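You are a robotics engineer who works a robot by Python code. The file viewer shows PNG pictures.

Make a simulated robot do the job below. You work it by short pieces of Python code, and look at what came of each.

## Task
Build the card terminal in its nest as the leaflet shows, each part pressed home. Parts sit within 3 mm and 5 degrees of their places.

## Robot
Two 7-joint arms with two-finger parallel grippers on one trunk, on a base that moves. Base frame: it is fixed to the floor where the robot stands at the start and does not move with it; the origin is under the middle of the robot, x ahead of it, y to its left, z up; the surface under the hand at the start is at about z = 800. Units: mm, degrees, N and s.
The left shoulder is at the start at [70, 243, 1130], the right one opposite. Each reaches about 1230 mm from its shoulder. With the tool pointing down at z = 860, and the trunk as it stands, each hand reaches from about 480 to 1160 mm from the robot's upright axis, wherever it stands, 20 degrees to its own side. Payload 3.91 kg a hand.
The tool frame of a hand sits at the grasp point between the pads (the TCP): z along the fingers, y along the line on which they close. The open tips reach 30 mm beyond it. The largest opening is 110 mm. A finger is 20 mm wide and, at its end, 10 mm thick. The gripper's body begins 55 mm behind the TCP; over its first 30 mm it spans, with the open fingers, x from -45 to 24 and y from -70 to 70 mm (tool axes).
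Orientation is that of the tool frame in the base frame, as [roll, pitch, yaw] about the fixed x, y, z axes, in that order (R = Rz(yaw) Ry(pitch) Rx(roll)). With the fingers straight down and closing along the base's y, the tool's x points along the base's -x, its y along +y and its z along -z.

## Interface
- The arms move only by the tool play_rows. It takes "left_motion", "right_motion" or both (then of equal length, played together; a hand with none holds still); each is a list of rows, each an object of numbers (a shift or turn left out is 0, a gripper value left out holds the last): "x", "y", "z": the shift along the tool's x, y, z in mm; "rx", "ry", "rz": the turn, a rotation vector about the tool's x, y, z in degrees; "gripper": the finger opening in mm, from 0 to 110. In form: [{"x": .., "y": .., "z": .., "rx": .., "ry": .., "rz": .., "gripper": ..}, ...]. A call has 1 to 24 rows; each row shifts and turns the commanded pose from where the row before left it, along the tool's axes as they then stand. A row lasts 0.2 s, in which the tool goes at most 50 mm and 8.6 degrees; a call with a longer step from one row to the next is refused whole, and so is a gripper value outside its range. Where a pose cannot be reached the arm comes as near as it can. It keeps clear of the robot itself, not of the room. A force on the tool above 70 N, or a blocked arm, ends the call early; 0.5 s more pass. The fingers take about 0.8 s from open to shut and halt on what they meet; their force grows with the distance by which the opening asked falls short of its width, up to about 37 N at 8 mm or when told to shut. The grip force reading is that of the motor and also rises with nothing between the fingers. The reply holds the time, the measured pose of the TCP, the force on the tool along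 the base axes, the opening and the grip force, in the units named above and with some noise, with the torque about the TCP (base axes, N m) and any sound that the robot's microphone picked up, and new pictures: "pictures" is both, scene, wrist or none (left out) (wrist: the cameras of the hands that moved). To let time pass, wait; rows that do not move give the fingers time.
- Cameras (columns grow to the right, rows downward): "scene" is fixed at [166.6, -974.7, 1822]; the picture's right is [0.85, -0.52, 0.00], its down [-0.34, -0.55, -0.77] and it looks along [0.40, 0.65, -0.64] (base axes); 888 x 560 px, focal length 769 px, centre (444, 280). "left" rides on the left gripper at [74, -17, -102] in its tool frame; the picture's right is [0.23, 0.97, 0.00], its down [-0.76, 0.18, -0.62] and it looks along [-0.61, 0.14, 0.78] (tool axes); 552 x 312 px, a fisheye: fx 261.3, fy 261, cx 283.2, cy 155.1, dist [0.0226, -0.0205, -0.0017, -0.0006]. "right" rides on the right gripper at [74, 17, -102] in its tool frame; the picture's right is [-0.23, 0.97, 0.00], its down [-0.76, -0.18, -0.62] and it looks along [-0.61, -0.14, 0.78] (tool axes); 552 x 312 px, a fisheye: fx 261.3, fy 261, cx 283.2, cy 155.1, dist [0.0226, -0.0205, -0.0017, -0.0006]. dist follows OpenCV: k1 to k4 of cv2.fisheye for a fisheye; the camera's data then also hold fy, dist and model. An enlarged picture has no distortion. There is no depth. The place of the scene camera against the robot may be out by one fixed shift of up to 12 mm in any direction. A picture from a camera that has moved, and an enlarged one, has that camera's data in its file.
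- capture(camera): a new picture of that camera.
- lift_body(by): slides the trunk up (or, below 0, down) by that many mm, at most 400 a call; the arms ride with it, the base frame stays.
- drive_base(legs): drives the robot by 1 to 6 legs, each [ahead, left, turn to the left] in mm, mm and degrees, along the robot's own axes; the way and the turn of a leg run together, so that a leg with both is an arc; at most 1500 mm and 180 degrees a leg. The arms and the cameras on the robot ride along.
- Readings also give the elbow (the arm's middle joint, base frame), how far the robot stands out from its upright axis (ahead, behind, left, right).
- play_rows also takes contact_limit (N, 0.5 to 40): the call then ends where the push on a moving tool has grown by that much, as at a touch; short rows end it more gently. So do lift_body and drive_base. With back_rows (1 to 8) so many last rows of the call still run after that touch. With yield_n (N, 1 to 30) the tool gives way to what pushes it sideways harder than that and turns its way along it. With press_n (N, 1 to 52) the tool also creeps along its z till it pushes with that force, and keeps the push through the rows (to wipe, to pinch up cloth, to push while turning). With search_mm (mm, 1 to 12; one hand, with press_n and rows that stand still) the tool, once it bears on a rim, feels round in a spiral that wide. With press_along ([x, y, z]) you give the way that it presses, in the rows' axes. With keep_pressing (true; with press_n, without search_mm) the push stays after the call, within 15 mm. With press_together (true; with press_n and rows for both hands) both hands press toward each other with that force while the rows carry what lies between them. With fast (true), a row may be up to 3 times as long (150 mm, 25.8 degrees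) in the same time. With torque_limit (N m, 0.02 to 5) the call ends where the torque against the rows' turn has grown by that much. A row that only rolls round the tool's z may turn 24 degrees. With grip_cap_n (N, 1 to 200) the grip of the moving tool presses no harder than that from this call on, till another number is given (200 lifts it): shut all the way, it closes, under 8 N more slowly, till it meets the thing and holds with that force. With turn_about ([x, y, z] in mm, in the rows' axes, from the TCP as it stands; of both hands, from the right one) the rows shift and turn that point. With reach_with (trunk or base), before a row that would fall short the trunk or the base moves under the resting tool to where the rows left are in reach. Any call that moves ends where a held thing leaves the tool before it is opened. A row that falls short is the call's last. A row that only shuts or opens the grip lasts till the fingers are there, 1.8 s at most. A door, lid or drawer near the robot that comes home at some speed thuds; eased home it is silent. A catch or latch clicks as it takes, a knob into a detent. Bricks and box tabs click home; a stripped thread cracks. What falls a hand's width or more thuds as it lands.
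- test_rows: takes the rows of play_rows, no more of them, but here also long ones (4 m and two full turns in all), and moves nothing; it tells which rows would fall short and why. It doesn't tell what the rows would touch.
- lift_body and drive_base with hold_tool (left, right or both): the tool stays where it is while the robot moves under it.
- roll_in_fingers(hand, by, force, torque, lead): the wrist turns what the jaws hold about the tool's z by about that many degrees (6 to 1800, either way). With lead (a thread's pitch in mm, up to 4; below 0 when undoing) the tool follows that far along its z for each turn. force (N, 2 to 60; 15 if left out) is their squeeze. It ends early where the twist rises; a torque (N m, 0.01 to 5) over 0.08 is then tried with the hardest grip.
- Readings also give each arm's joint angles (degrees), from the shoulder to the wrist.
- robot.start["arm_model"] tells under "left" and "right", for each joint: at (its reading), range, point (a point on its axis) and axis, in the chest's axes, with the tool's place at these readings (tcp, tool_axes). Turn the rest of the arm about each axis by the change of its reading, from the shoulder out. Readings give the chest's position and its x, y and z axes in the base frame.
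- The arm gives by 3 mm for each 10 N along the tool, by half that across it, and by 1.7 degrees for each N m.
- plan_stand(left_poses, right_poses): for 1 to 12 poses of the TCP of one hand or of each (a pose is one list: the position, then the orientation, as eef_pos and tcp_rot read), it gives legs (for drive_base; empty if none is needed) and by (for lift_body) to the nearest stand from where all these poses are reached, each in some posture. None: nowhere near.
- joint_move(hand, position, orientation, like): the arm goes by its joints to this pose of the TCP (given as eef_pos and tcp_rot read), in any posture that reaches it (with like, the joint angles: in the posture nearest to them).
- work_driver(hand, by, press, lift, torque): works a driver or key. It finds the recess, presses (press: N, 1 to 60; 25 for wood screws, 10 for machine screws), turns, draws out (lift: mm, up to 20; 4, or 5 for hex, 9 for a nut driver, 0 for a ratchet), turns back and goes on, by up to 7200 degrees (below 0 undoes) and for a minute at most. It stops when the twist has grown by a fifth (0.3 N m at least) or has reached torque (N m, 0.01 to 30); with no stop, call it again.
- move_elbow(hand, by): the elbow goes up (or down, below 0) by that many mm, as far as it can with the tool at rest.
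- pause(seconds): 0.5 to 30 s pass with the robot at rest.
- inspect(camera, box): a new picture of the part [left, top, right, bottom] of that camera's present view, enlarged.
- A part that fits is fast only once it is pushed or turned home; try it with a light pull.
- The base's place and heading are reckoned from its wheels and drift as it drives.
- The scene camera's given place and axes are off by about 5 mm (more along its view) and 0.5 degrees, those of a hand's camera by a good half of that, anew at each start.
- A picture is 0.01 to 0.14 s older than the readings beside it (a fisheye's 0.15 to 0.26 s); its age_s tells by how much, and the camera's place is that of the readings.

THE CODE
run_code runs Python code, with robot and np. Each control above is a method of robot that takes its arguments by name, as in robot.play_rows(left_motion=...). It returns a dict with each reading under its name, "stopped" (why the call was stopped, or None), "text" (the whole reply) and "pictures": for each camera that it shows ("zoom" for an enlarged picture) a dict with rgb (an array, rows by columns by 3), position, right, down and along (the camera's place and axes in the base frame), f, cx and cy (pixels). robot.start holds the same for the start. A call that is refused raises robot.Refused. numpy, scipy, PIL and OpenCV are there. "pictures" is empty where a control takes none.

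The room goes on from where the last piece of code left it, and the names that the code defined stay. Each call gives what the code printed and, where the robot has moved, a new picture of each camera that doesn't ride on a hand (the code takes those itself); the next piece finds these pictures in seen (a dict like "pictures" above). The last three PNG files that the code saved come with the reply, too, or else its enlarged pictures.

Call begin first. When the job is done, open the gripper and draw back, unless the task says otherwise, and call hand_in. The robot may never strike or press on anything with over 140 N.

Request:
begin()

```text
The code runs in /workdir/runs/start0.
time: 0.0
left_eef_pos: [625.6, 346.3, 1059.3]
left_tcp_rot: [-180.0, -0.1, 180.0]
left_ft_force: [0.5, 0.1, 0.3]
left_moment: [0.03, -0.02, -0.01]
left_grip_width: 110.1
left_grip_force: 0.1
left_joint angles: [66.4, 61.3, -45.9, 122.4, 92.4, -115.2, 57.2]
left_elbow: [339.1, 701.6, 1039.4]
right_eef_pos: [733.3, -98.8, 1132.9]
right_tcp_rot: [-179.9, -0.1, 180.0]
right_ft_force: [-0.1, 0.0, -0.4]
right_moment: [0.02, 0.0, 0.02]
right_grip_width: 109.8
right_grip_force: 0.0
right_joint angles: [85.8, 33.5, -62.2, 104.6, -87.4, 115.3, -109.3]
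right_elbow: [538.9, -513.7, 1113.0]
trunk travel left (down, up): [-575.0, 365.0]
robot x, y, heading: [-4.1, -3.1, -0.1]
stands out: [792.0, 270.0, 803.0, 605.0]
chest position: [9.9, 2.5, 1128.8]
chest axes: [[1.0, 0.0, -0.0094], [0.0, 1.0, -0.0018], [0.0094, 0.0018, 1.0]]
at 0 s; pictures: scene
```

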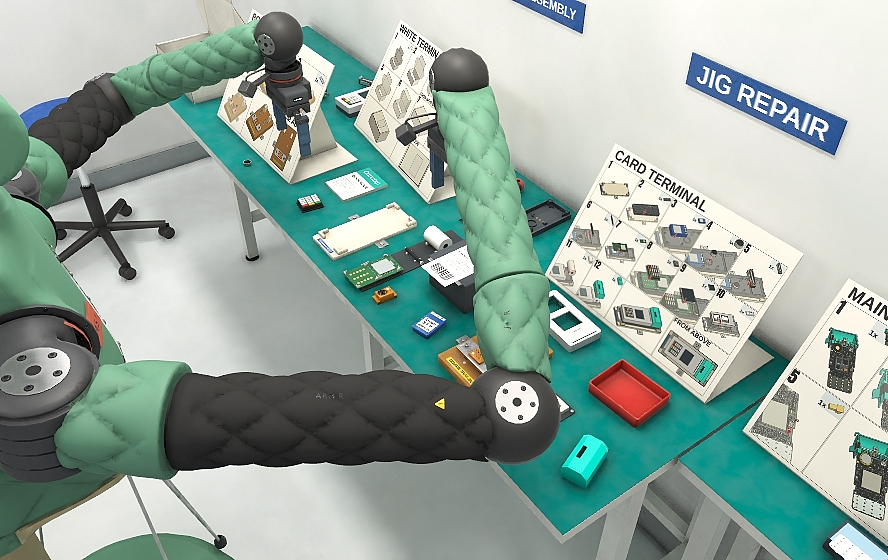

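```python
from PIL import Image
import json
def save(p,name):
    Image.fromarray(np.asarray(p['rgb']).astype('uint8')).save(name)
r=robot.inspect(camera='scene',box=[540,135,810,410])
save(r['pictures']['zoom'],'a.png')
print(r['pictures']['zoom']['rgb'].shape)
for c in ['left','right']:
    r=robot.capture(camera=c)
    save(r['pictures'][c],c+'.png')
    print({k:v for k,v in r['pictures'][c].items() if k!='rgb'})
print(robot.start.keys())
print(robot.start['arm_model'])
```

```text
(560, 888, 3)
{'position': array([ 552.1,  330. , 1162.3]), 'right': array([-2.282e-01,  9.736e-01, -5.000e-04]), 'down': array([0.7619, 0.1789, 0.6225]), 'along': array([ 0.6062,  0.1417, -0.7826]), 'f': 261.3, 'cx': 283.2, 'cy': 155.1, 'fy': 261.0, 'dist': array([ 0.0226, -0.0205, -0.0017, -0.0006]), 'model': 'fisheye', 'age_s': 0.176}
{'position': array([ 658.8,  -80.5, 1234.2]), 'right': array([ 0.2278,  0.9737, -0.0021]), 'down': array([ 0.7625, -0.177 ,  0.6223]), 'along': array([ 0.6055, -0.1434, -0.7828]), 'f': 261.3, 'cx': 283.2, 'cy': 155.1, 'fy': 261.0, 'dist': array([ 0.0226, -0.0205, -0.0017, -0.0006]), 'model': 'fisheye', 'age_s': 0.16}
dict_keys(['stopped', 'text', 'time', 'left_eef_pos', 'left_tcp_rot', 'left_ft_force', 'left_moment', 'left_grip_width', 'left_grip_force', 'left_joint angles', 'left_elbow', 'right_eef_pos', 'right_tcp_rot', 'right_ft_force', 'right_moment', 'right_grip_width', 'right_grip_force', 'right_joint angles', 'right_elbow', 'trunk travel left (down, up)', 'robot x, y, heading', 'stands out', 'chest position', 'chest axes', 'pictures', 'arm_model'])
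{'left': {'at': [66.42, 61.32, -45.88, 122.42, 92.37, -115.21, 57.21], 'range': [[-66.0, 170.0], [-23.0, 147.0], [-147.0, 147.0], [2.0, 144.0], [-164.0, 164.0], [-115.0, 115.0], [-172.0, 172.0]], 'point': [[59.4, 153.8, 1.6], [59.4, 240.5, 1.7], [131.1, 382.9, -28.5], [329.9, 702.3, -84.4], [437.7, 601.2, -13.4], [601.5, 342.6, 133.3], [602.5, 342.7, 78.3]], 'axis': [[0.0, -1.0, -0.0018], [0.3915, -0.0016, 0.9202], [-0.4416, -0.8776, 0.1863], [0.281, -0.3325, -0.9002], [-0.4825, 0.7619, -0.4321], [-0.8405, -0.5416, -0.0164], [-0.0175, -0.0031, 0.9998]], 'slides': [False, False, False, False, False, False, False], 'tcp': [604.9, 343.2, -56.7], 'tool_axes': [[-0.9998, -0.0001, -0.0175], [-0.0001, 1.0, 0.0031], [0.0175, 0.0031, -0.9998]]}, 'right': {'at': [85.79, 33.53, -62.2, 104.62, -87.38, 115.34, -109.27], 'range': [[-66.0, 170.0], [-23.0, 147.0], [-147.0, 147.0], [2.0, 144.0], [-164.0, 164.0], [-115.0, 115.0], [-172.0, 172.0]], 'point': [[59.4, -157.9, 1.0], [59.4, -244.5, 0.9], [194.4, -334.1, -8.0], [528.5, -515.9, -12.4], [609.7, -392.7, 59.2], [708.4, -103.4, 206.9], [709.4, -103.3, 151.9]], 'axis': [[0.0, -1.0, -0.0018], [-0.0641, 0.0018, -0.9979], [0.8319, -0.5523, -0.0544], [-0.2004, -0.3904, 0.8986], [0.2907, 0.8522, 0.4351], [-0.9438, 0.3302, -0.0161], [0.0178, 0.0022, -0.9998]], 'slides': [False, False, False, False, False, False, False], 'tcp': [711.8, -103.0, 17.0], 'tool_axes': [[-0.9998, 0.0001, -0.0178], [0.0001, 1.0, 0.0022], [0.0178, 0.0022, -0.9998]]}}
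at 0 s; pictures: a.png, left.png, right.png
```

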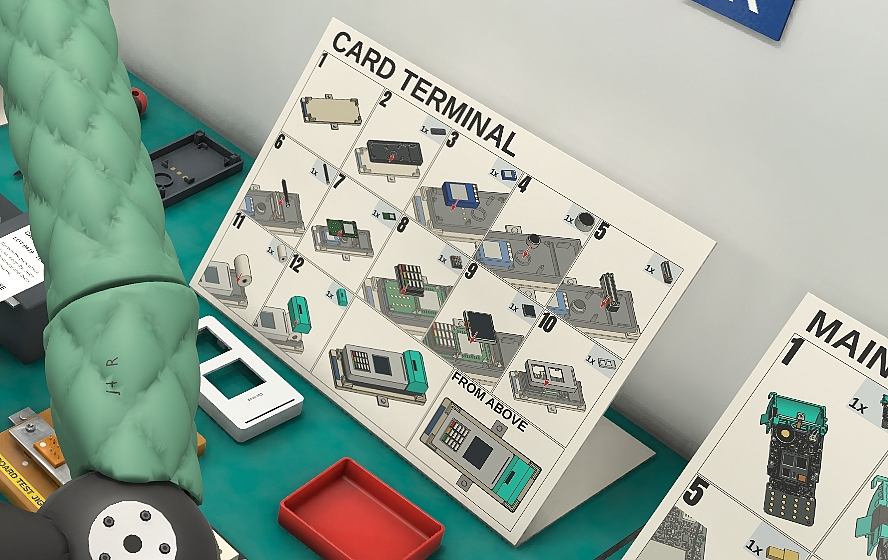

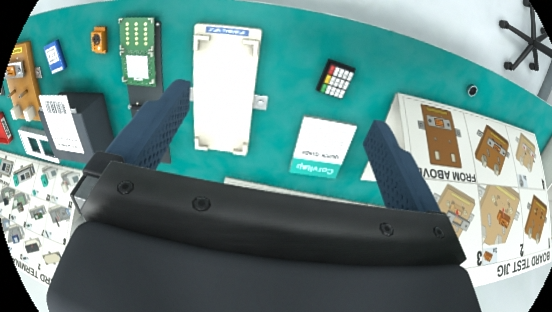

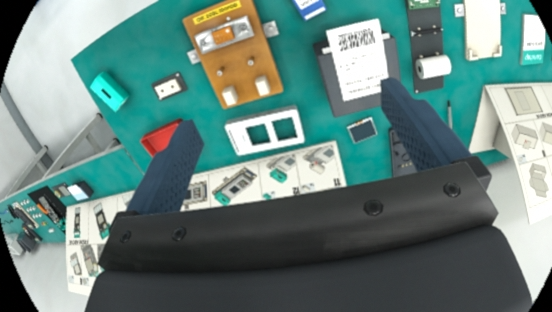

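```python
def zoom(cam,box,name=None):
    r=robot.inspect(camera=cam,box=[int(b) for b in box])
    p=r['pictures']['zoom']
    if name: save(p,name)
    return p
zoom('scene',[570,160,718,253],'a.png')
zoom('scene',[650,190,798,283],'b.png')
zoom('scene',[545,205,693,298],'c.png')
```

```text
at 0 s; pictures: a.png, b.png, c.png
```

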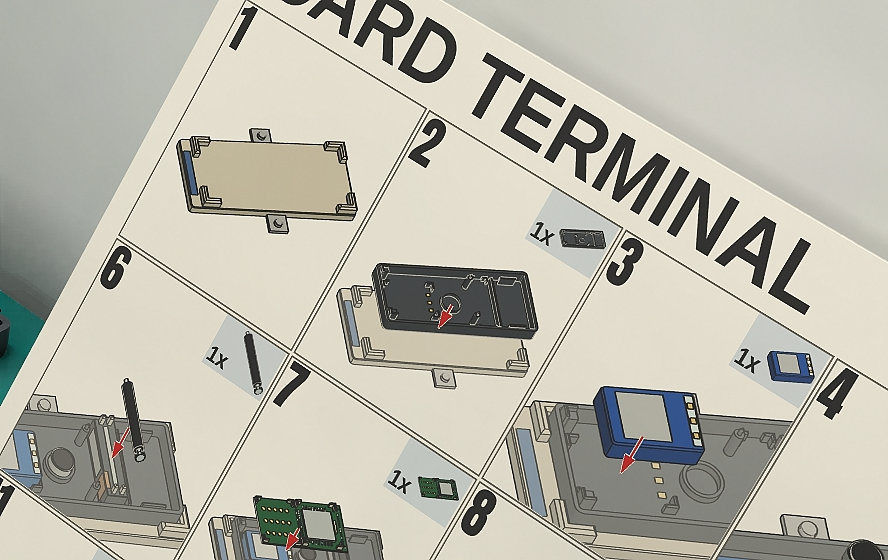

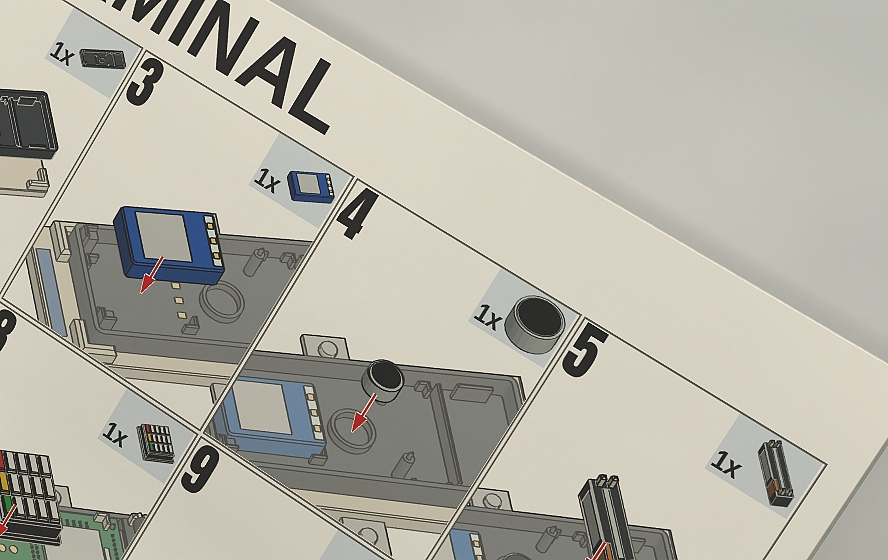

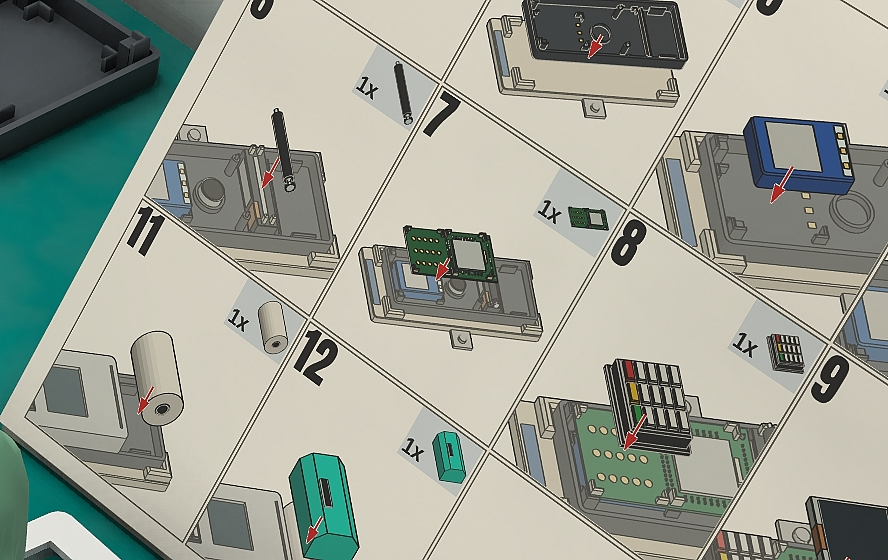

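```python
zoom('scene',[625,245,773,338],'a.png')
zoom('scene',[545,255,693,348],'b.png')
zoom('scene',[610,305,758,398],'c.png')
```

```text
at 0 s; pictures: a.png, b.png, c.png
```

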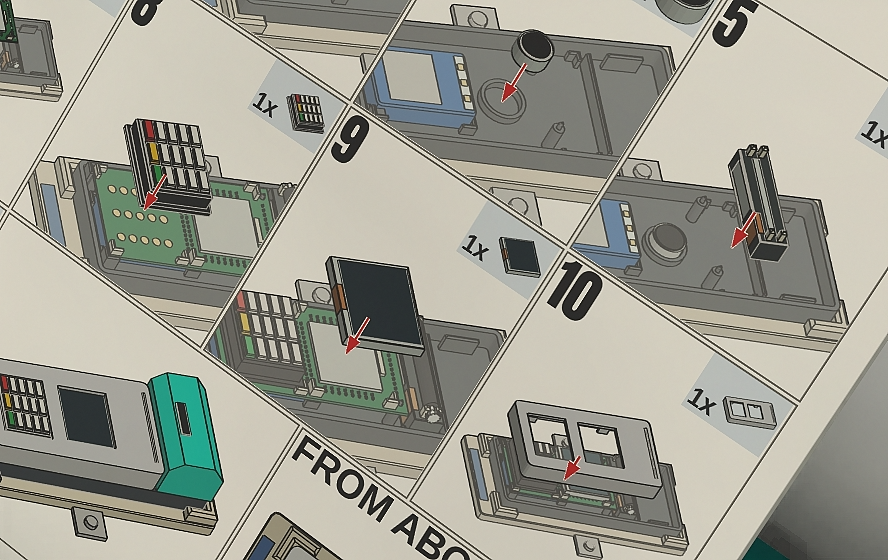

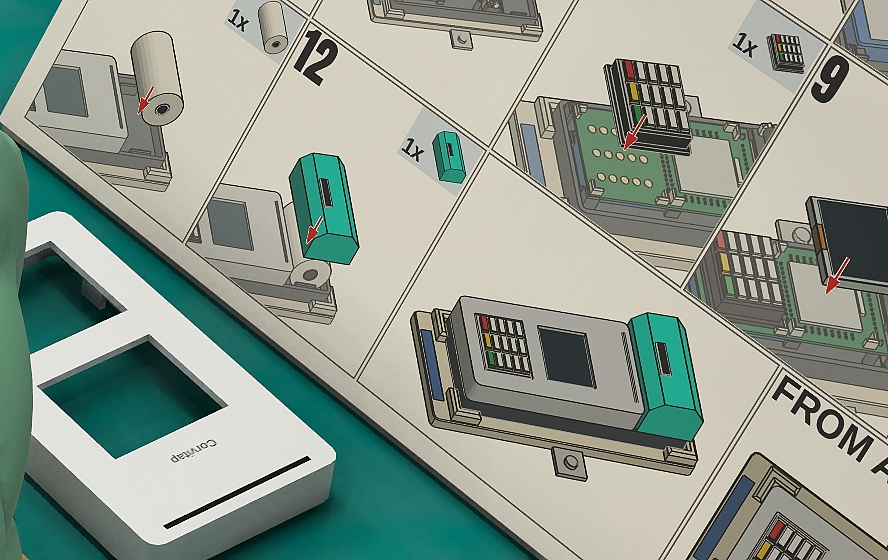

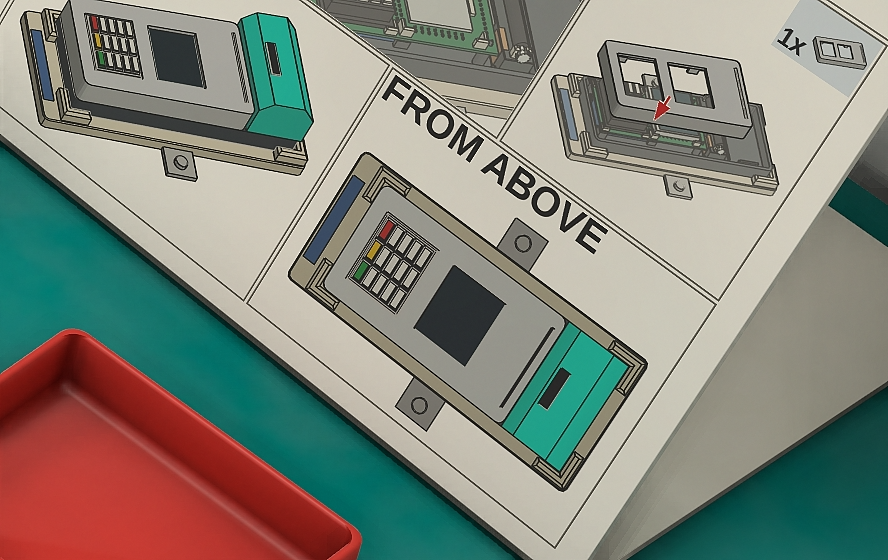

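```python
zoom('scene',[290,160,490,286],'a.png')
zoom('scene',[330,230,530,356],'b.png')
zoom('scene',[480,160,660,273],'c.png')
```

```text
at 0 s; pictures: a.png, b.png, c.png
```

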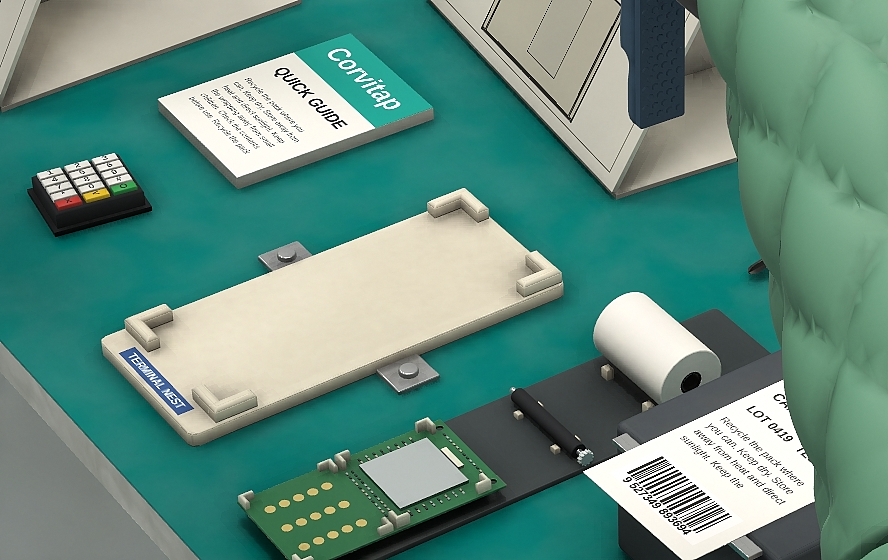

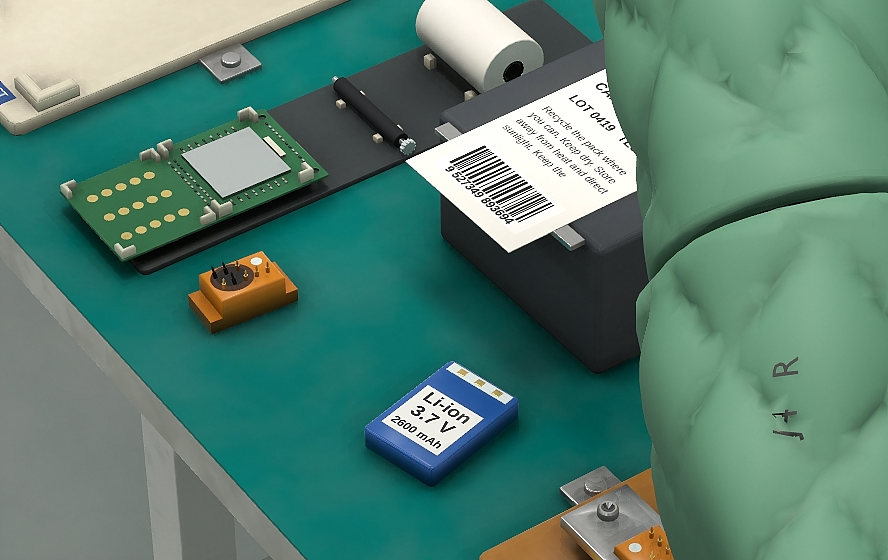

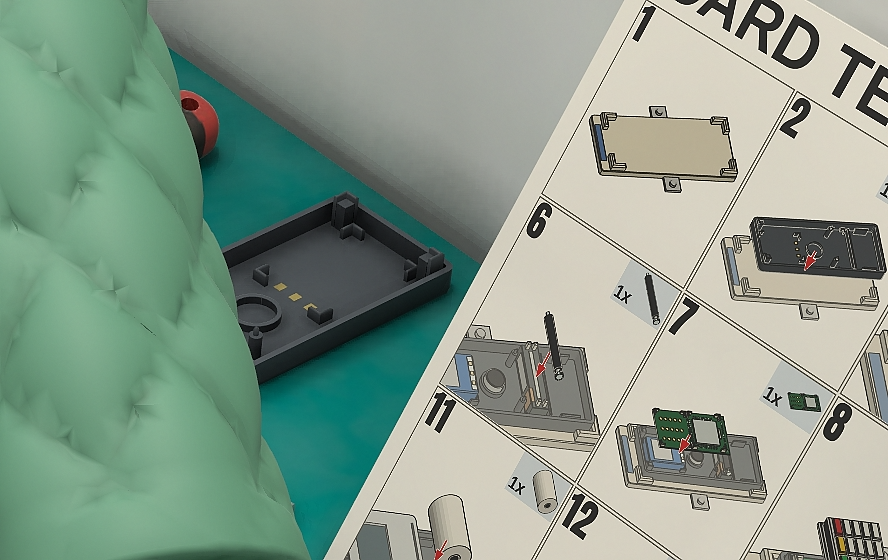

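```python
import cv2, time
from scipy.spatial.transform import Rotation as Rot
np.set_printoptions(precision=1,suppress=True,linewidth=160)
def rays(p,uv):
    uv=np.atleast_2d(np.array(uv,float))
    if p.get('model')=='fisheye':
        K=np.array([[p['f'],0,p['cx']],[0,p['fy'],p['cy']],[0,0,1]])
        n=cv2.fisheye.undistortPoints(uv.reshape(-1,1,2),K,np.array(p['dist'],float)).reshape(-1,2)
    else:
        n=np.c_[(uv[:,0]-p['cx'])/p['f'],(uv[:,1]-p['cy'])/p.get('fy',p['f'])]
    d=n[:,:1]*np.array(p['right'])+n[:,1:]*np.array(p['down'])+np.array(p['along'])
    return d/np.linalg.norm(d,axis=1,keepdims=True)
def onz(p,uv,z):
    d=rays(p,uv); o=np.array(p['position'],float)
    t=(z-o[2])/d[:,2]
    return o+d*t[:,None]
def proj(p,P):
    P=np.atleast_2d(np.array(P,float))-np.array(p['position'])
    c=np.c_[P@np.array(p['right']),P@np.array(p['down']),P@np.array(p['along'])]
    if p.get('model')=='fisheye':
        r=np.hypot(c[:,0],c[:,1]); th=np.arctan2(r,c[:,2]); k=p['dist']
        td=th*(1+k[0]*th**2+k[1]*th**4+k[2]*th**6+k[3]*th**8)
        s=td/np.maximum(r,1e-9)
        return np.c_[p['f']*c[:,0]*s+p['cx'],p['fy']*c[:,1]*s+p['cy']]
    return np.c_[p['f']*c[:,0]/c[:,2]+p['cx'],p.get('fy',p['f'])*c[:,1]/c[:,2]+p['cy']]
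S0=robot.capture(camera='scene')['pictures']['scene']
print({k:v for k,v in S0.items() if k!='rgb'})
for n,uv in dict(nest=(365,232),key=(310,203),board=(372,272),roller=(414,255),roll=(437,238),bat=(429,324),shell=(545,218),top=(570,320),cover=(584,460),tray=(629,393),box=(455,290),corner=(561,543),c2=(678,458),leafL=(546,275),leafR=(705,403),leafTL=(614,145),wt=(428,203),bj=(290,183),edge=(240,180)).items():
    print(n,onz(S0,uv,805)[0])
z=robot.inspect(camera='left',box=[150,0,400,190])['pictures']['zoom']
print({k:v for k,v in z.items() if k!='rgb'}, z['rgb'].shape)
save(z,'a.png')
```

```text
{'position': array([ 166.6, -974.7, 1822. ]), 'right': array([ 0.9, -0.5,  0. ]), 'down': array([-0.3, -0.5, -0.8]), 'along': array([ 0.4,  0.7, -0.6]), 'f': 769.3, 'cx': 444.0, 'cy': 280.0, 'age_s': 0.136}
nest [739.5 290.6 805. ]
key [682.2 459.6 805. ]
board [687.9 158.  805. ]
roller [791.  161.8 805. ]
roll [864.2 187.8 805. ]
bat [708.3 -39.8 805. ]
shell [1112.7  123.7  805. ]
top [ 946.6 -173.2  805. ]
cover [ 757.6 -444.2  805. ]
tray [ 916.4 -374.4  805. ]
box [804.4  18.8 805. ]
corner [ 634.1 -541.4  805. ]
c2 [ 889.1 -520.6  805. ]
leafL [990.5 -39.8 805. ]
leafR [1012.6 -460.5  805. ]
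leafTL [1464.7  290.6  805. ]
wt [916.8 315.1 805. ]
bj [676.1 563.7 805. ]
edge [577.8 640.  805. ]
{'position': array([ 552.1,  330. , 1162.3]), 'right': array([-0.2,  1. , -0. ]), 'down': array([0.8, 0.2, 0.6]), 'along': array([ 0.6,  0.1, -0.8]), 'f': 463.7, 'cx': 297.7, 'cy': 415.3, 'age_s': 0.176} (552, 552, 3)
at 0 s; pictures: a.png
```

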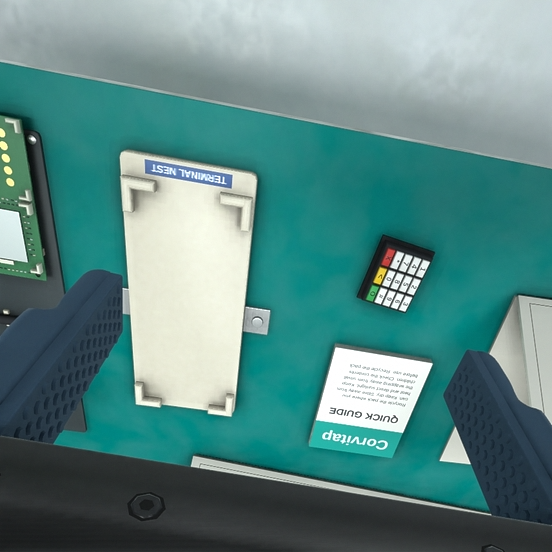

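```python
last={'r':robot.start}
def st(r=None):
    if r is not None and 'left_eef_pos' in r: last['r']=r
    return last['r']
def pose(h):
    r=last['r']; return np.array(r[h+'_eef_pos'],float),Rot.from_euler('xyz',r[h+'_tcp_rot'],degrees=True)
def Rdown(yaw=0,tilt=0):
    # yaw about world z from the standard down pose; tilt about tool y 
    return Rot.from_euler('z',yaw,degrees=True)*Rot.from_euler('xyz',[180,0,180],degrees=True)*Rot.from_euler('y',tilt,degrees=True)
def mkrows(p0,R0,p1,R1,step=45,astep=8,n=None):
    p1=np.array(p1,float)
    rv=(R0.inv()*R1).as_rotvec()
    if n is None: n=max(1,int(np.ceil(np.linalg.norm(p1-p0)/step)),int(np.ceil(np.degrees(np.linalg.norm(rv))/astep)))
    rows=[];R=R0;dp=(p1-p0)/n
    for i in range(n):
        d=R.inv().apply(dp); a=np.degrees(rv/n)
        rows.append(dict(x=float(d[0]),y=float(d[1]),z=float(d[2]),rx=float(a[0]),ry=float(a[1]),rz=float(a[2])))
        R=R*Rot.from_rotvec(rv/n)
    return rows
def show(h,r=None):
    r=r or last['r']
    print(h,'t',r['time'],'pos',r[h+'_eef_pos'],'rot',r[h+'_tcp_rot'],'F',r[h+'_ft_force'],'M',r[h+'_moment'],'w',r[h+'_grip_width'],'gf',r[h+'_grip_force'],'stop',r['stopped'])
def extra(r):
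    t=r['text'].split('\n')
    keys=('time:','left_','right_','trunk travel','robot x','stands out','chest ')
    for l in t:
        if l.strip() and not l.startswith(keys): print('   >',l)
def play(h,rows,quiet=False,**kw):
    r=robot.play_rows(**{h+'_motion':rows},**kw); st(r)
    if not quiet: show(h,r)
    extra(r)
    return r
def move(h,p1=None,R1=None,g=None,step=45,astep=8,quiet=False,**kw):
    p0,R0=pose(h)
    if p1 is None:p1=p0
    if R1 is None:R1=R0
    rows=mkrows(p0,R0,p1,R1,step,astep)
    if g is not None:
        for x in rows:x['gripper']=g
    for i in range(0,len(rows),24):
        r=play(h,rows[i:i+24],quiet=quiet or i+24<len(rows),**kw)
        if r['stopped']: 
            show(h,r);break
    return r
def test(h,p1,R1):
    p0,R0=pose(h)
    r=robot.test_rows(**{h+'_motion':mkrows(p0,R0,p1,R1,n=6)})
    print(r['text'])
def ortho(p,x0,x1,y0,y1,z,s=3,grid=None):
    # image: up = +x (away from robot), left = +y
    xs=x1-(np.arange(int((x1-x0)*s))+.5)/s; ys=y1-(np.arange(int((y1-y0)*s))+.5)/s
    X,Y=np.meshgrid(xs,ys,indexing='ij')
    uv=proj(p,np.c_[X.ravel(),Y.ravel(),np.full(X.size,z)]).reshape(*X.shape,2).astype('float32')
    im=cv2.remap(np.asarray(p['rgb']).astype('uint8'),uv[...,0],uv[...,1],cv2.INTER_CUBIC)
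    if grid:
        im=im.copy()
        for x in np.arange(np.ceil(x0/grid)*grid,x1,grid):
            r=int((x1-x)*s); cv2.line(im,(0,r),(12,r),(255,255,0),1); cv2.putText(im,str(int(x)),(14,r+4),0,0.4,(255,255,0),1)
        for y in np.arange(np.ceil(y0/grid)*grid,y1,grid):
            c=int((y1-y)*s); cv2.line(im,(c,0),(c,12),(255,255,0),1); cv2.putText(im,str(int(y)),(c-12,24),0,0.4,(255,255,0),1)
    return im
def sv(im,n): Image.fromarray(im).save(n)
zoom('right',[70,20,250,200],'a.png')
zoom('right',[300,20,480,200],'b.png')
zoom('right',[170,0,350,180],'c.png')
```

```text
at 0 s; pictures: a.png, b.png, c.png
```

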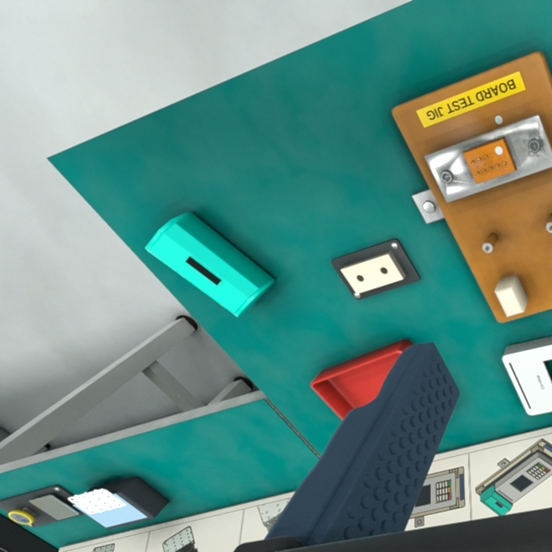

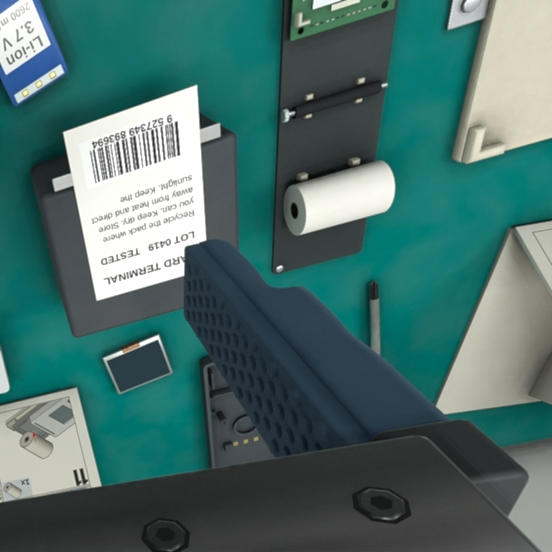

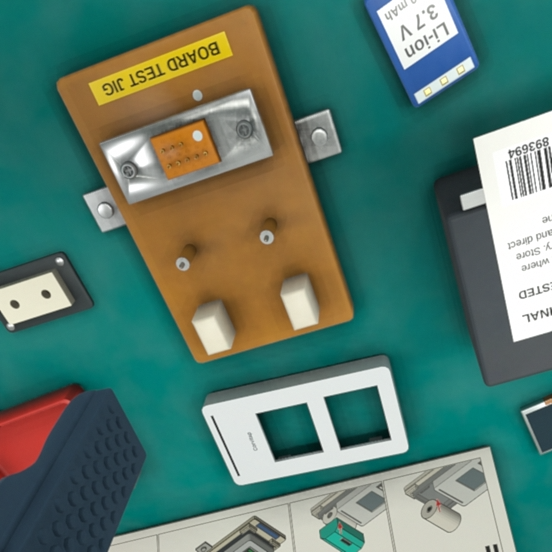

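```python
zoom('scene',[215,130,315,193],'a.png')
zoom('scene',[150,20,410,184],'b.png')
zoom('left',[400,30,552,182],'c.png')
```

```text
at 0 s; pictures: a.png, b.png, c.png
```

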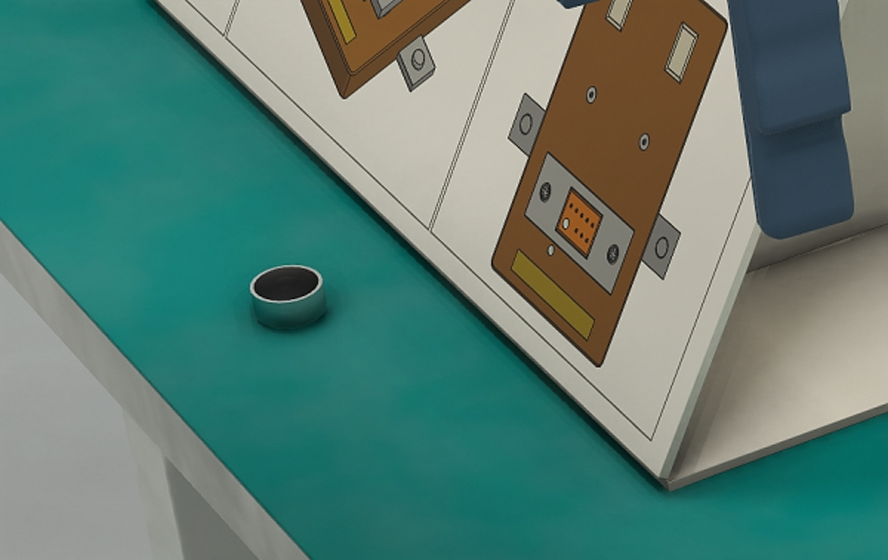

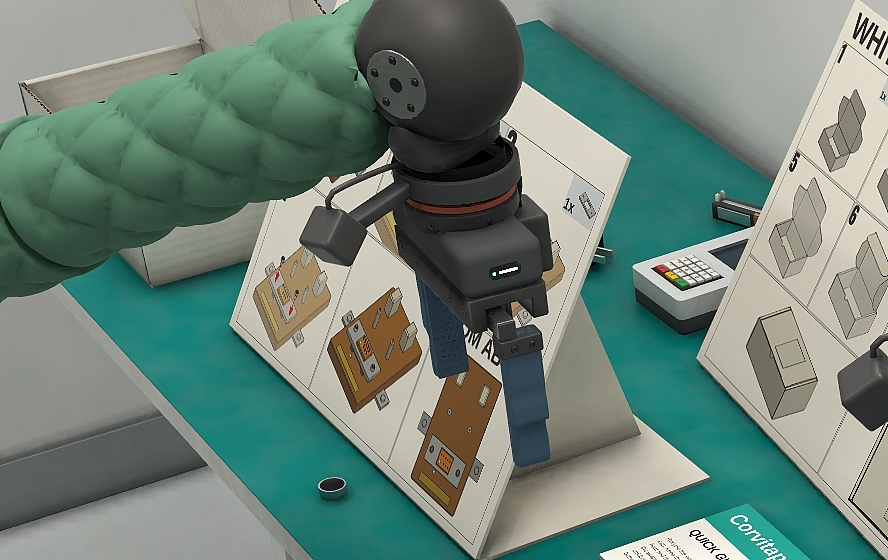

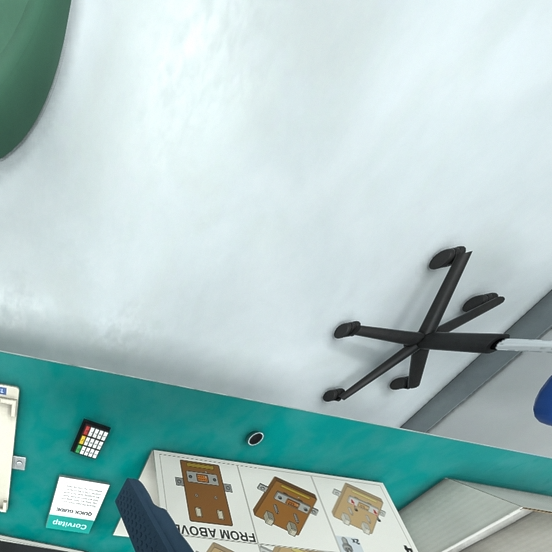

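```python
z=zoom('scene',[315,55,415,118],'a.png')
for n,uv in dict(spk=(247,163),prn=(366,81),wterm=(352,105),scr=(327,95),wtL=(354,125),wtR=(428,203),bjL=(217,115),bjR=(290,183),bjB=(357,160),tabcorner=(308,26),tab2=(168,103)).items():
    print(n,onz(S0,uv,802)[0])
# rectified leaflet from a mosaic of zooms
def mosaic(box,k=6):
    x0,y0,x1,y1=box; out=np.zeros(((y1-y0)*k,(x1-x0)*k,3),'uint8')
    w,h=148,93
    for y in range(y0,y1,h-3):
        for x in range(x0,x1,w-4):
            xx=min(x,888-w);yy=min(y,560-h)
            p=zoom('scene',[xx,yy,xx+w,yy+h])
            sc=p['f']/S0['f']
            U,V=np.meshgrid(x0+(np.arange(out.shape[1])+.5)/k,y0+(np.arange(out.shape[0])+.5)/k)
            u=((U-S0['cx'])*sc+p['cx']).astype('float32');v=((V-S0['cy'])*sc+p['cy']).astype('float32')
            m=(u>1)&(u<886)&(v>1)&(v<558)
            im=cv2.remap(p['rgb'].astype('uint8'),u,v,cv2.INTER_LINEAR); out[m]=im[m]
    return out
M=mosaic([540,135,810,410])
src=(np.array([[615,145],[803,254],[705,403],[546,276]],'float32')-[540,135])*6
W,H=2100,1560
Hm=cv2.getPerspectiveTransform(src.astype('float32'),np.array([[0,0],[W,0],[W,H],[0,H]],'float32'))
LF=cv2.warpPerspective(M,Hm,(W,H),flags=cv2.INTER_CUBIC)
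sv(LF,'leaf.png')
```

```text
spk [621.7 711.  802. ]
prn [1089.8  968.4  802. ]
wterm [986.1 852.9 802. ]
scr [952.1 946.3 802. ]
wtL [939.  745.8 802. ]
wtR [919.  318.9 802. ]
bjL [641.2 995.8 802. ]
bjR [677.6 568.3 802. ]
bjB [864.2 578.7 802. ]
tabcorner [1114.6 1447.1  802. ]
tab2 [ 546.3 1137.9  802. ]
at 0 s; pictures: a.png
```

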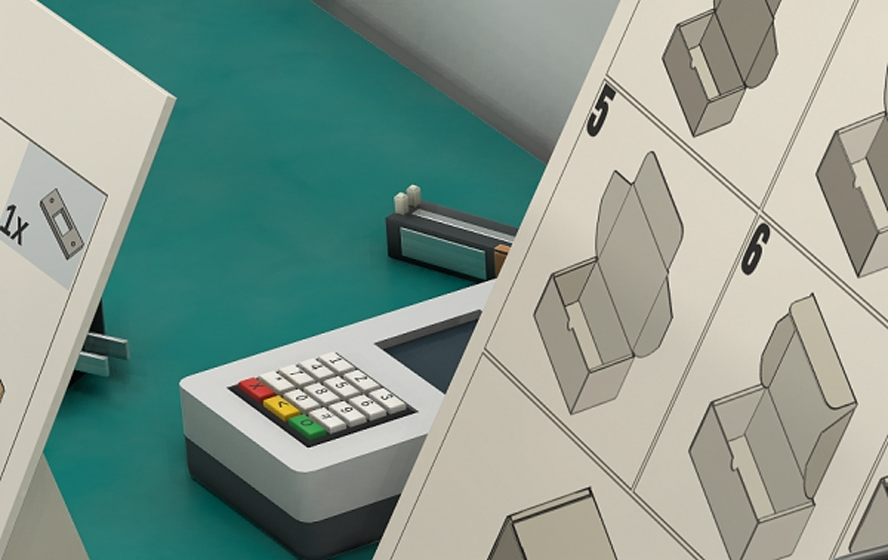

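View /workdir/runs/start0/leaf.png

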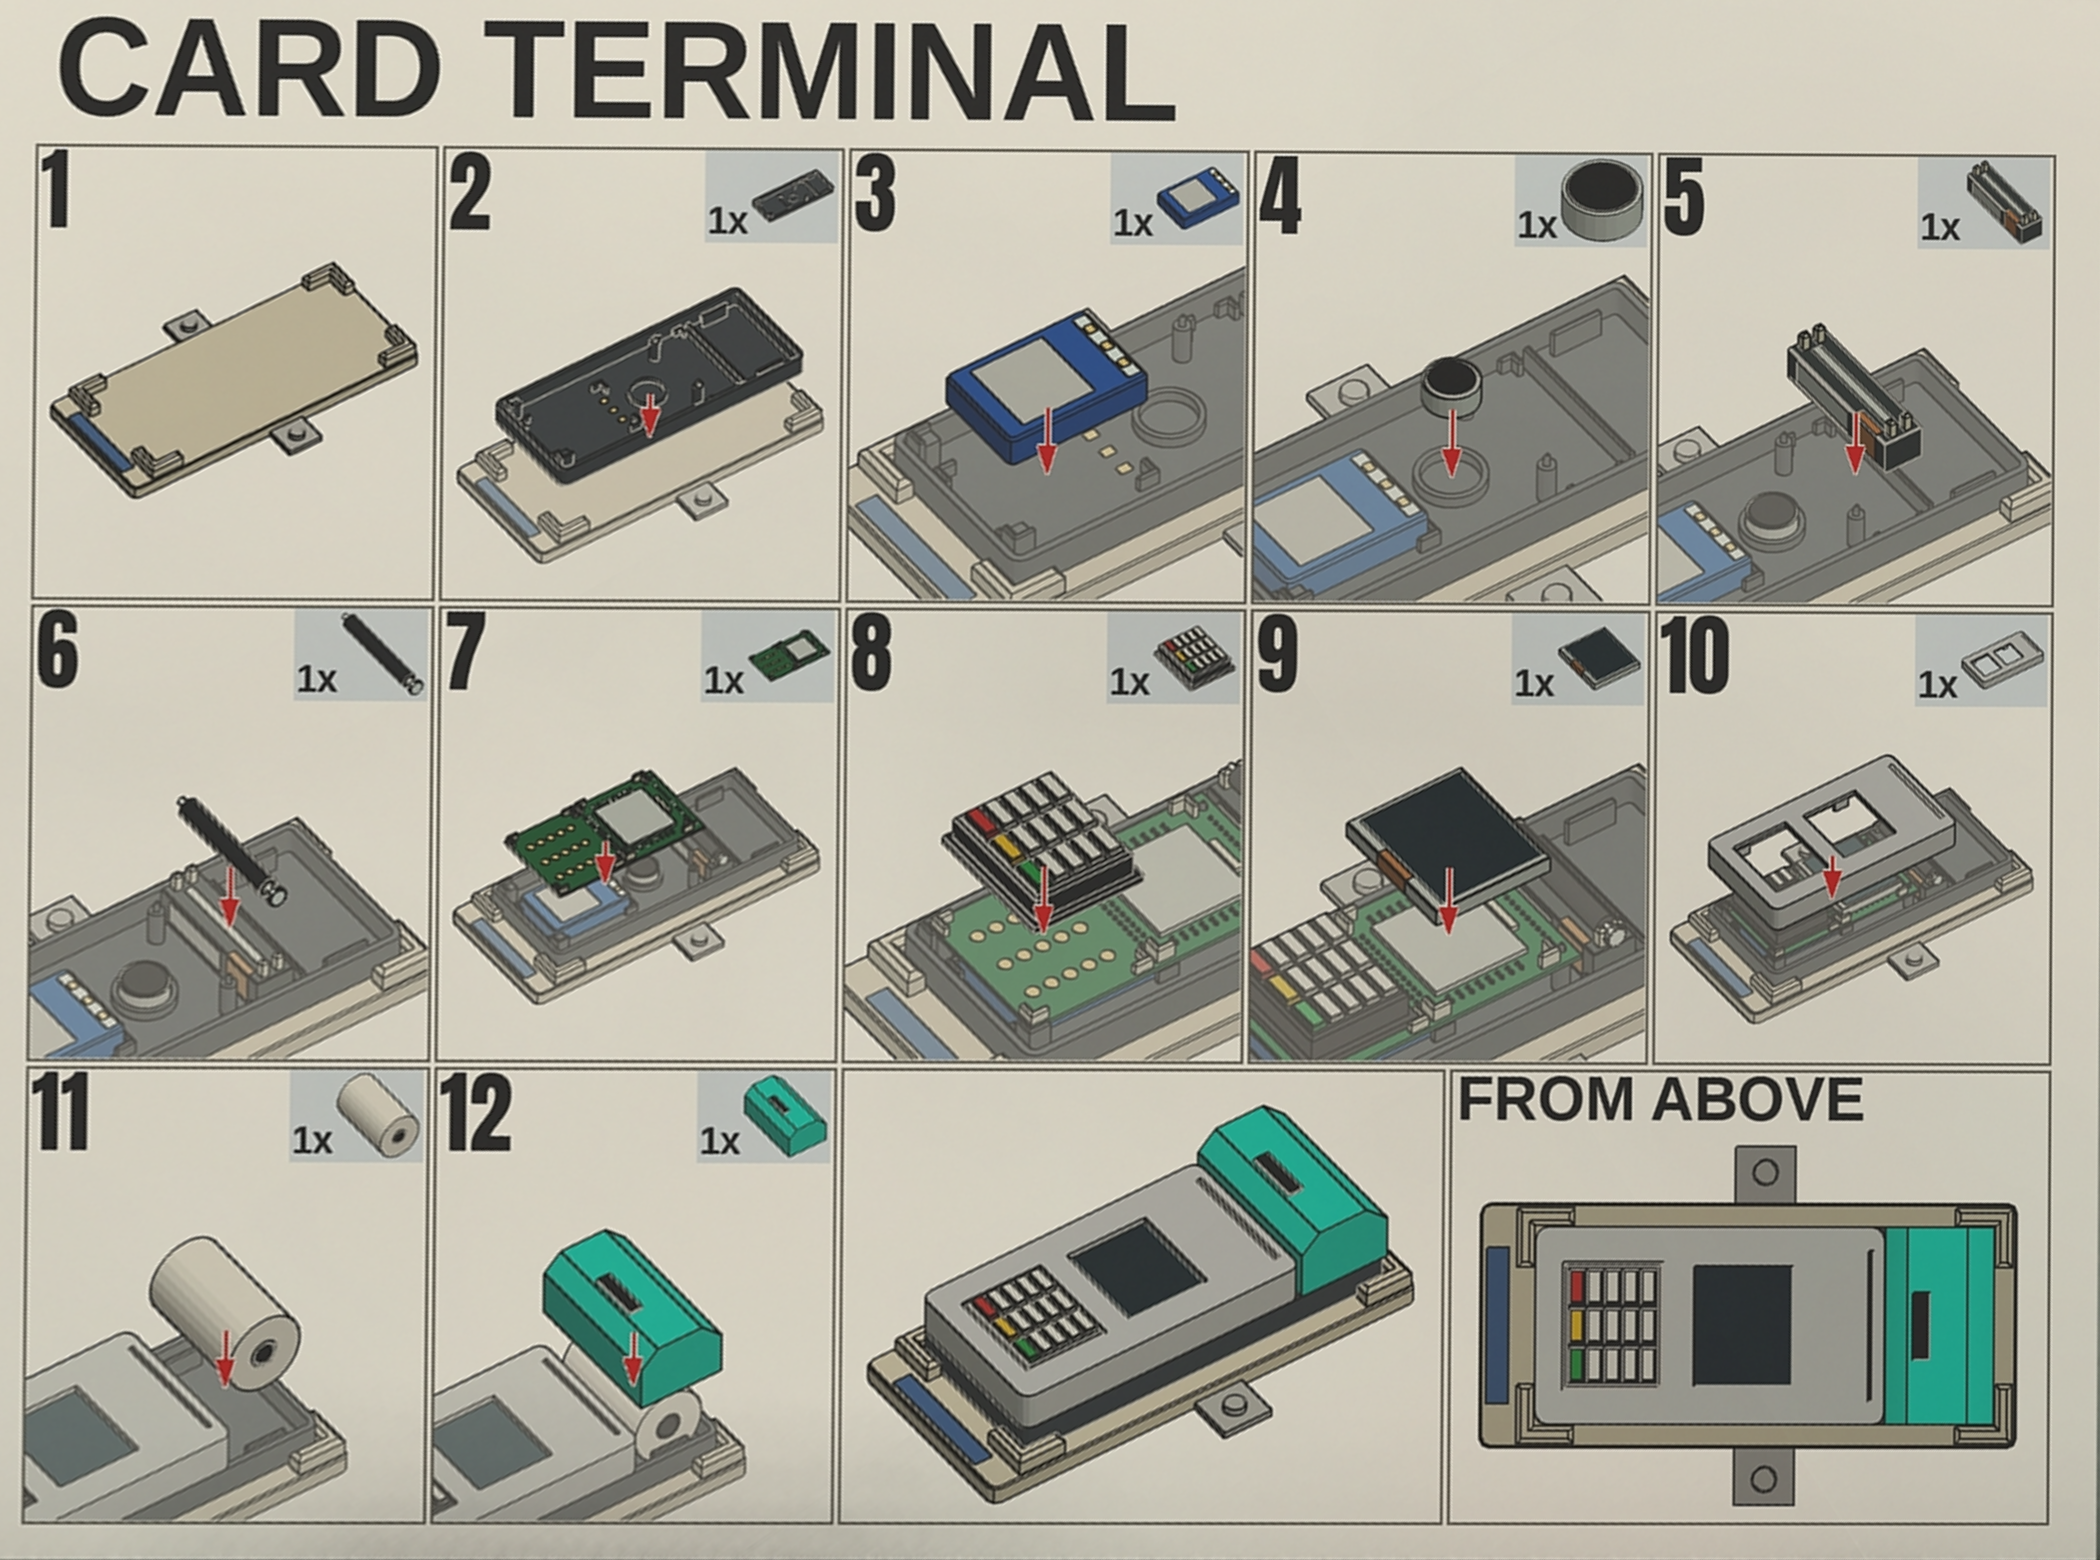

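```python
import datetime
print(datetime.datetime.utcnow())
r=robot.lift_body(by=180); st(r); print(r['text'])
A=[]
for i in range(6):
    r=robot.pause(seconds=0.5); st(r); A.append(list(r['left_eef_pos'])+list(r['left_tcp_rot'])+list(r['left_ft_force']))
print(np.array(A))
for i in range(4):
    p=robot.capture(camera='left')['pictures']['left']; print(list(p['position']),list(p['along']))
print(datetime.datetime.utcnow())
```

```text
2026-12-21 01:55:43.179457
time: 2.8
left_eef_pos: [625.4, 347.1, 1237.8]
left_tcp_rot: [-179.9, -0.2, 180.0]
left_ft_force: [-0.3, 0.7, 0.6]
left_moment: [-0.04, -0.04, 0.02]
left_grip_width: 110.1
left_grip_force: 0.1
left_joint angles: [66.2, 61.3, -45.7, 122.5, 92.5, -115.3, 57.3]
left_elbow: [339.6, 703.6, 1220.4]
right_eef_pos: [733.0, -98.4, 1310.7]
right_tcp_rot: [-179.8, -0.2, 180.0]
right_ft_force: [0.5, 0.8, -0.1]
right_moment: [-0.05, -0.01, 0.04]
right_grip_width: 109.8
right_grip_force: 0.2
right_joint angles: [85.8, 33.6, -62.2, 104.8, -87.3, 115.4, -109.1]
right_elbow: [538.0, -513.2, 1290.8]
trunk travel left (down, up): [-755.0, 185.0]
robot x, y, heading: [-4.1, -3.1, -0.1]
stands out: [793.0, 270.0, 803.0, 605.0]
chest position: [12.4, 2.5, 1308.4]
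chest axes: [[1.0, 0.0, -0.0096], [0.0, 1.0, -0.0018], [0.0096, 0.0018, 1.0]]
[[ 625.3  345.9 1238.9 -179.9   -0.1  180.     0.8    0.8   -0.7]
 [ 625.5  345.9 1238.8 -179.9   -0.1  180.     0.     0.8    1.2]
 [ 625.6  345.9 1238.8 -179.9   -0.1  180.    -0.3    0.     0.1]
 [ 625.5  345.9 1238.9 -179.9   -0.1  180.     0.5    0.4    0.6]
 [ 625.5  345.9 1238.9 -179.9   -0.1  180.    -0.2   -0.4    0. ]
 [ 625.5  345.9 1238.9 -179.9   -0.1  180.     0.4    0.6   -0.8]]
[np.float64(550.8), np.float64(329.6), np.float64(1341.8)] [np.float64(0.6042), np.float64(0.1418), np.float64(-0.7841)]
[np.float64(550.8), np.float64(329.6), np.float64(1341.8)] [np.float64(0.6042), np.float64(0.1418), np.float64(-0.7841)]
[np.float64(550.8), np.float64(329.6), np.float64(1341.8)] [np.float64(0.6042), np.float64(0.1418), np.float64(-0.7841)]
[np.float64(550.8), np.float64(329.6), np.float64(1341.8)] [np.float64(0.6042), np.float64(0.1418), np.float64(-0.7841)]
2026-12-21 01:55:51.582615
at 6 s; pictures: scene
```

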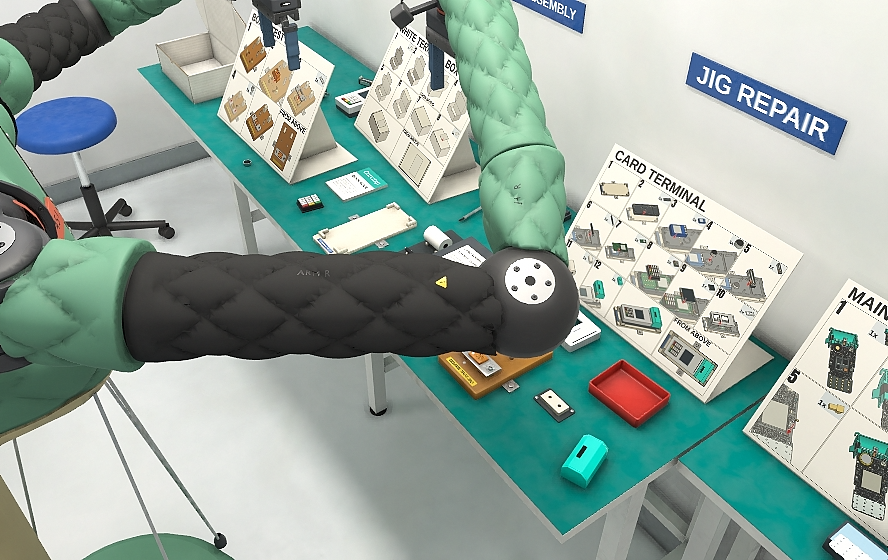

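```python
def fk(h,q=None,r=None):
    r=r or last['r']; m=robot.start['arm_model'][h]
    q=np.array(r[h+'_joint angles'] if q is None else q,float)
    T=np.eye(4); pts=[]
    for i in range(7):
        p=np.array(m['point'][i]); a=np.array(m['axis'][i]); a=a/np.linalg.norm(a)
        pts.append((T@np.r_[p,1])[:3])
        Ri=Rot.from_rotvec(a*np.radians(q[i]-m['at'][i])).as_matrix()
        Ti=np.eye(4);Ti[:3,:3]=Ri;Ti[:3,3]=p-Ri@p; T=T@Ti
    pts.append((T@np.r_[m['tcp'],1])[:3])
    C=np.array(r['chest axes']).T
    return np.array(pts)@C.T+np.array(r['chest position'])
print(fk('left'))
test('right',[420,-480,1000],Rdown(-30))
test('left',[760,350,960],Rdown(0))
```

```text
[[  71.5  156.3 1309.3]
 [  71.5  243.  1309.2]
 [ 142.9  385.3 1277.9]
 [ 341.1  704.6 1219.3]
 [ 449.1  603.5 1289.9]
 [ 613.3  345.  1436.5]
 [ 613.8  344.9 1381.5]
 [ 615.   345.  1246.4]]
every row is in reach
every row is in reach
at 6 s; pictures: scene
```

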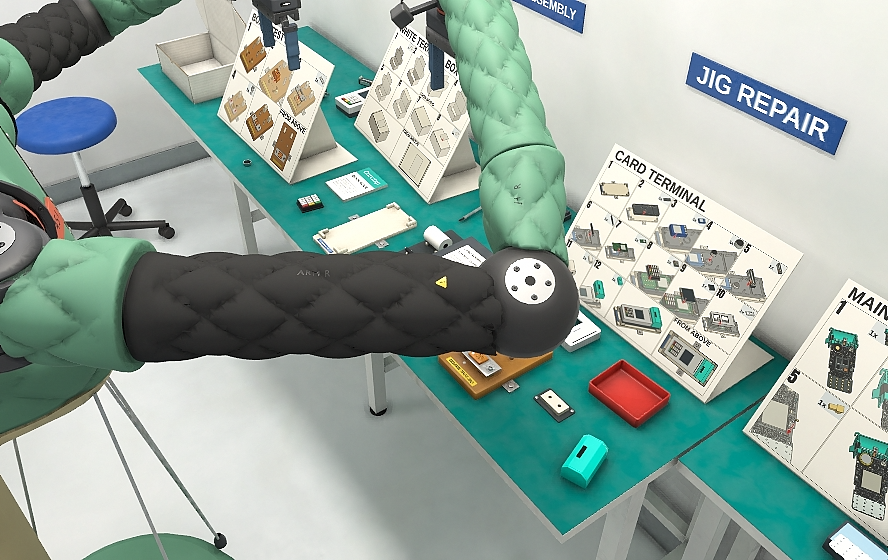

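```python
move('right',[480,-420,1200],Rdown(-20))
move('right',[400,-480,950],Rdown(-30))
print(last['r']['right_elbow'],last['r']['right_joint angles'])
move('left',[760,350,960],Rdown(0))
print(last['r']['left_elbow'],last['r']['left_joint angles'])
def look(h,P,half=60,name=None):
    # zoom round a world point; half = half-size in mm at that point
    p=robot.capture(camera=h)['pictures'][h]
    uv=proj(p,P)[0]; d=np.linalg.norm(np.array(P)-p['position'])
    s=half/d*p['f']
    if h=='scene':
        w,hh=s*888/560,s; W,H=888,560
    else:
        w,hh=s,s; W,H=552,312
    b=[max(0,uv[0]-w),max(0,uv[1]-hh),min(W,uv[0]+w),min(H,uv[1]+hh)]
    return zoom(h,np.round(b),name)
p=robot.capture(camera='left')['pictures']['left']; save(p,'a.png')
z=look('left',[740,290,810],130,'b.png'); print(z['f'])
sv(ortho(z,610,870,200,380,810,3,20),'c.png')
```

```text
right t 9.1 pos [478.3, -422.1, 1202.2] rot [179.9, -0.1, 160.3] F [0.0, 0.2, -0.3] M [-0.02, 0.0, 0.03] w 109.8 gf 0.1 stop None
   > right joints allow a turn about the tool's z of: [280.0, -60.0]
right t 11.5 pos [400.0, -478.9, 947.5] rot [-180.0, 0.1, 149.7] F [0.2, 0.0, 0.1] M [-0.03, 0.01, 0.02] w 109.8 gf 0.1 stop None
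   > right joints allow a turn about the tool's z of: [270.0, -60.0]
[38.7, -782.2, 1319.8] [67.7, 97.4, -94.6, 139.3, -109.5, 70.5, -104.5]
left t 13.5 pos [758.8, 349.1, 958.8] rot [-180.0, -0.1, 180.0] F [-0.1, 0.5, -0.7] M [0.0, 0.04, 0.01] w 110.1 gf 0.0 stop None
   > left joints allow a turn about the tool's z of: [210.0, -130.0]
[369.3, 671.2, 1162.1] [61.0, 55.8, -68.5, 102.7, 73.8, -90.4, 43.8]
413.2
at 14 s; pictures: scene, a.png, b.png, c.png
```

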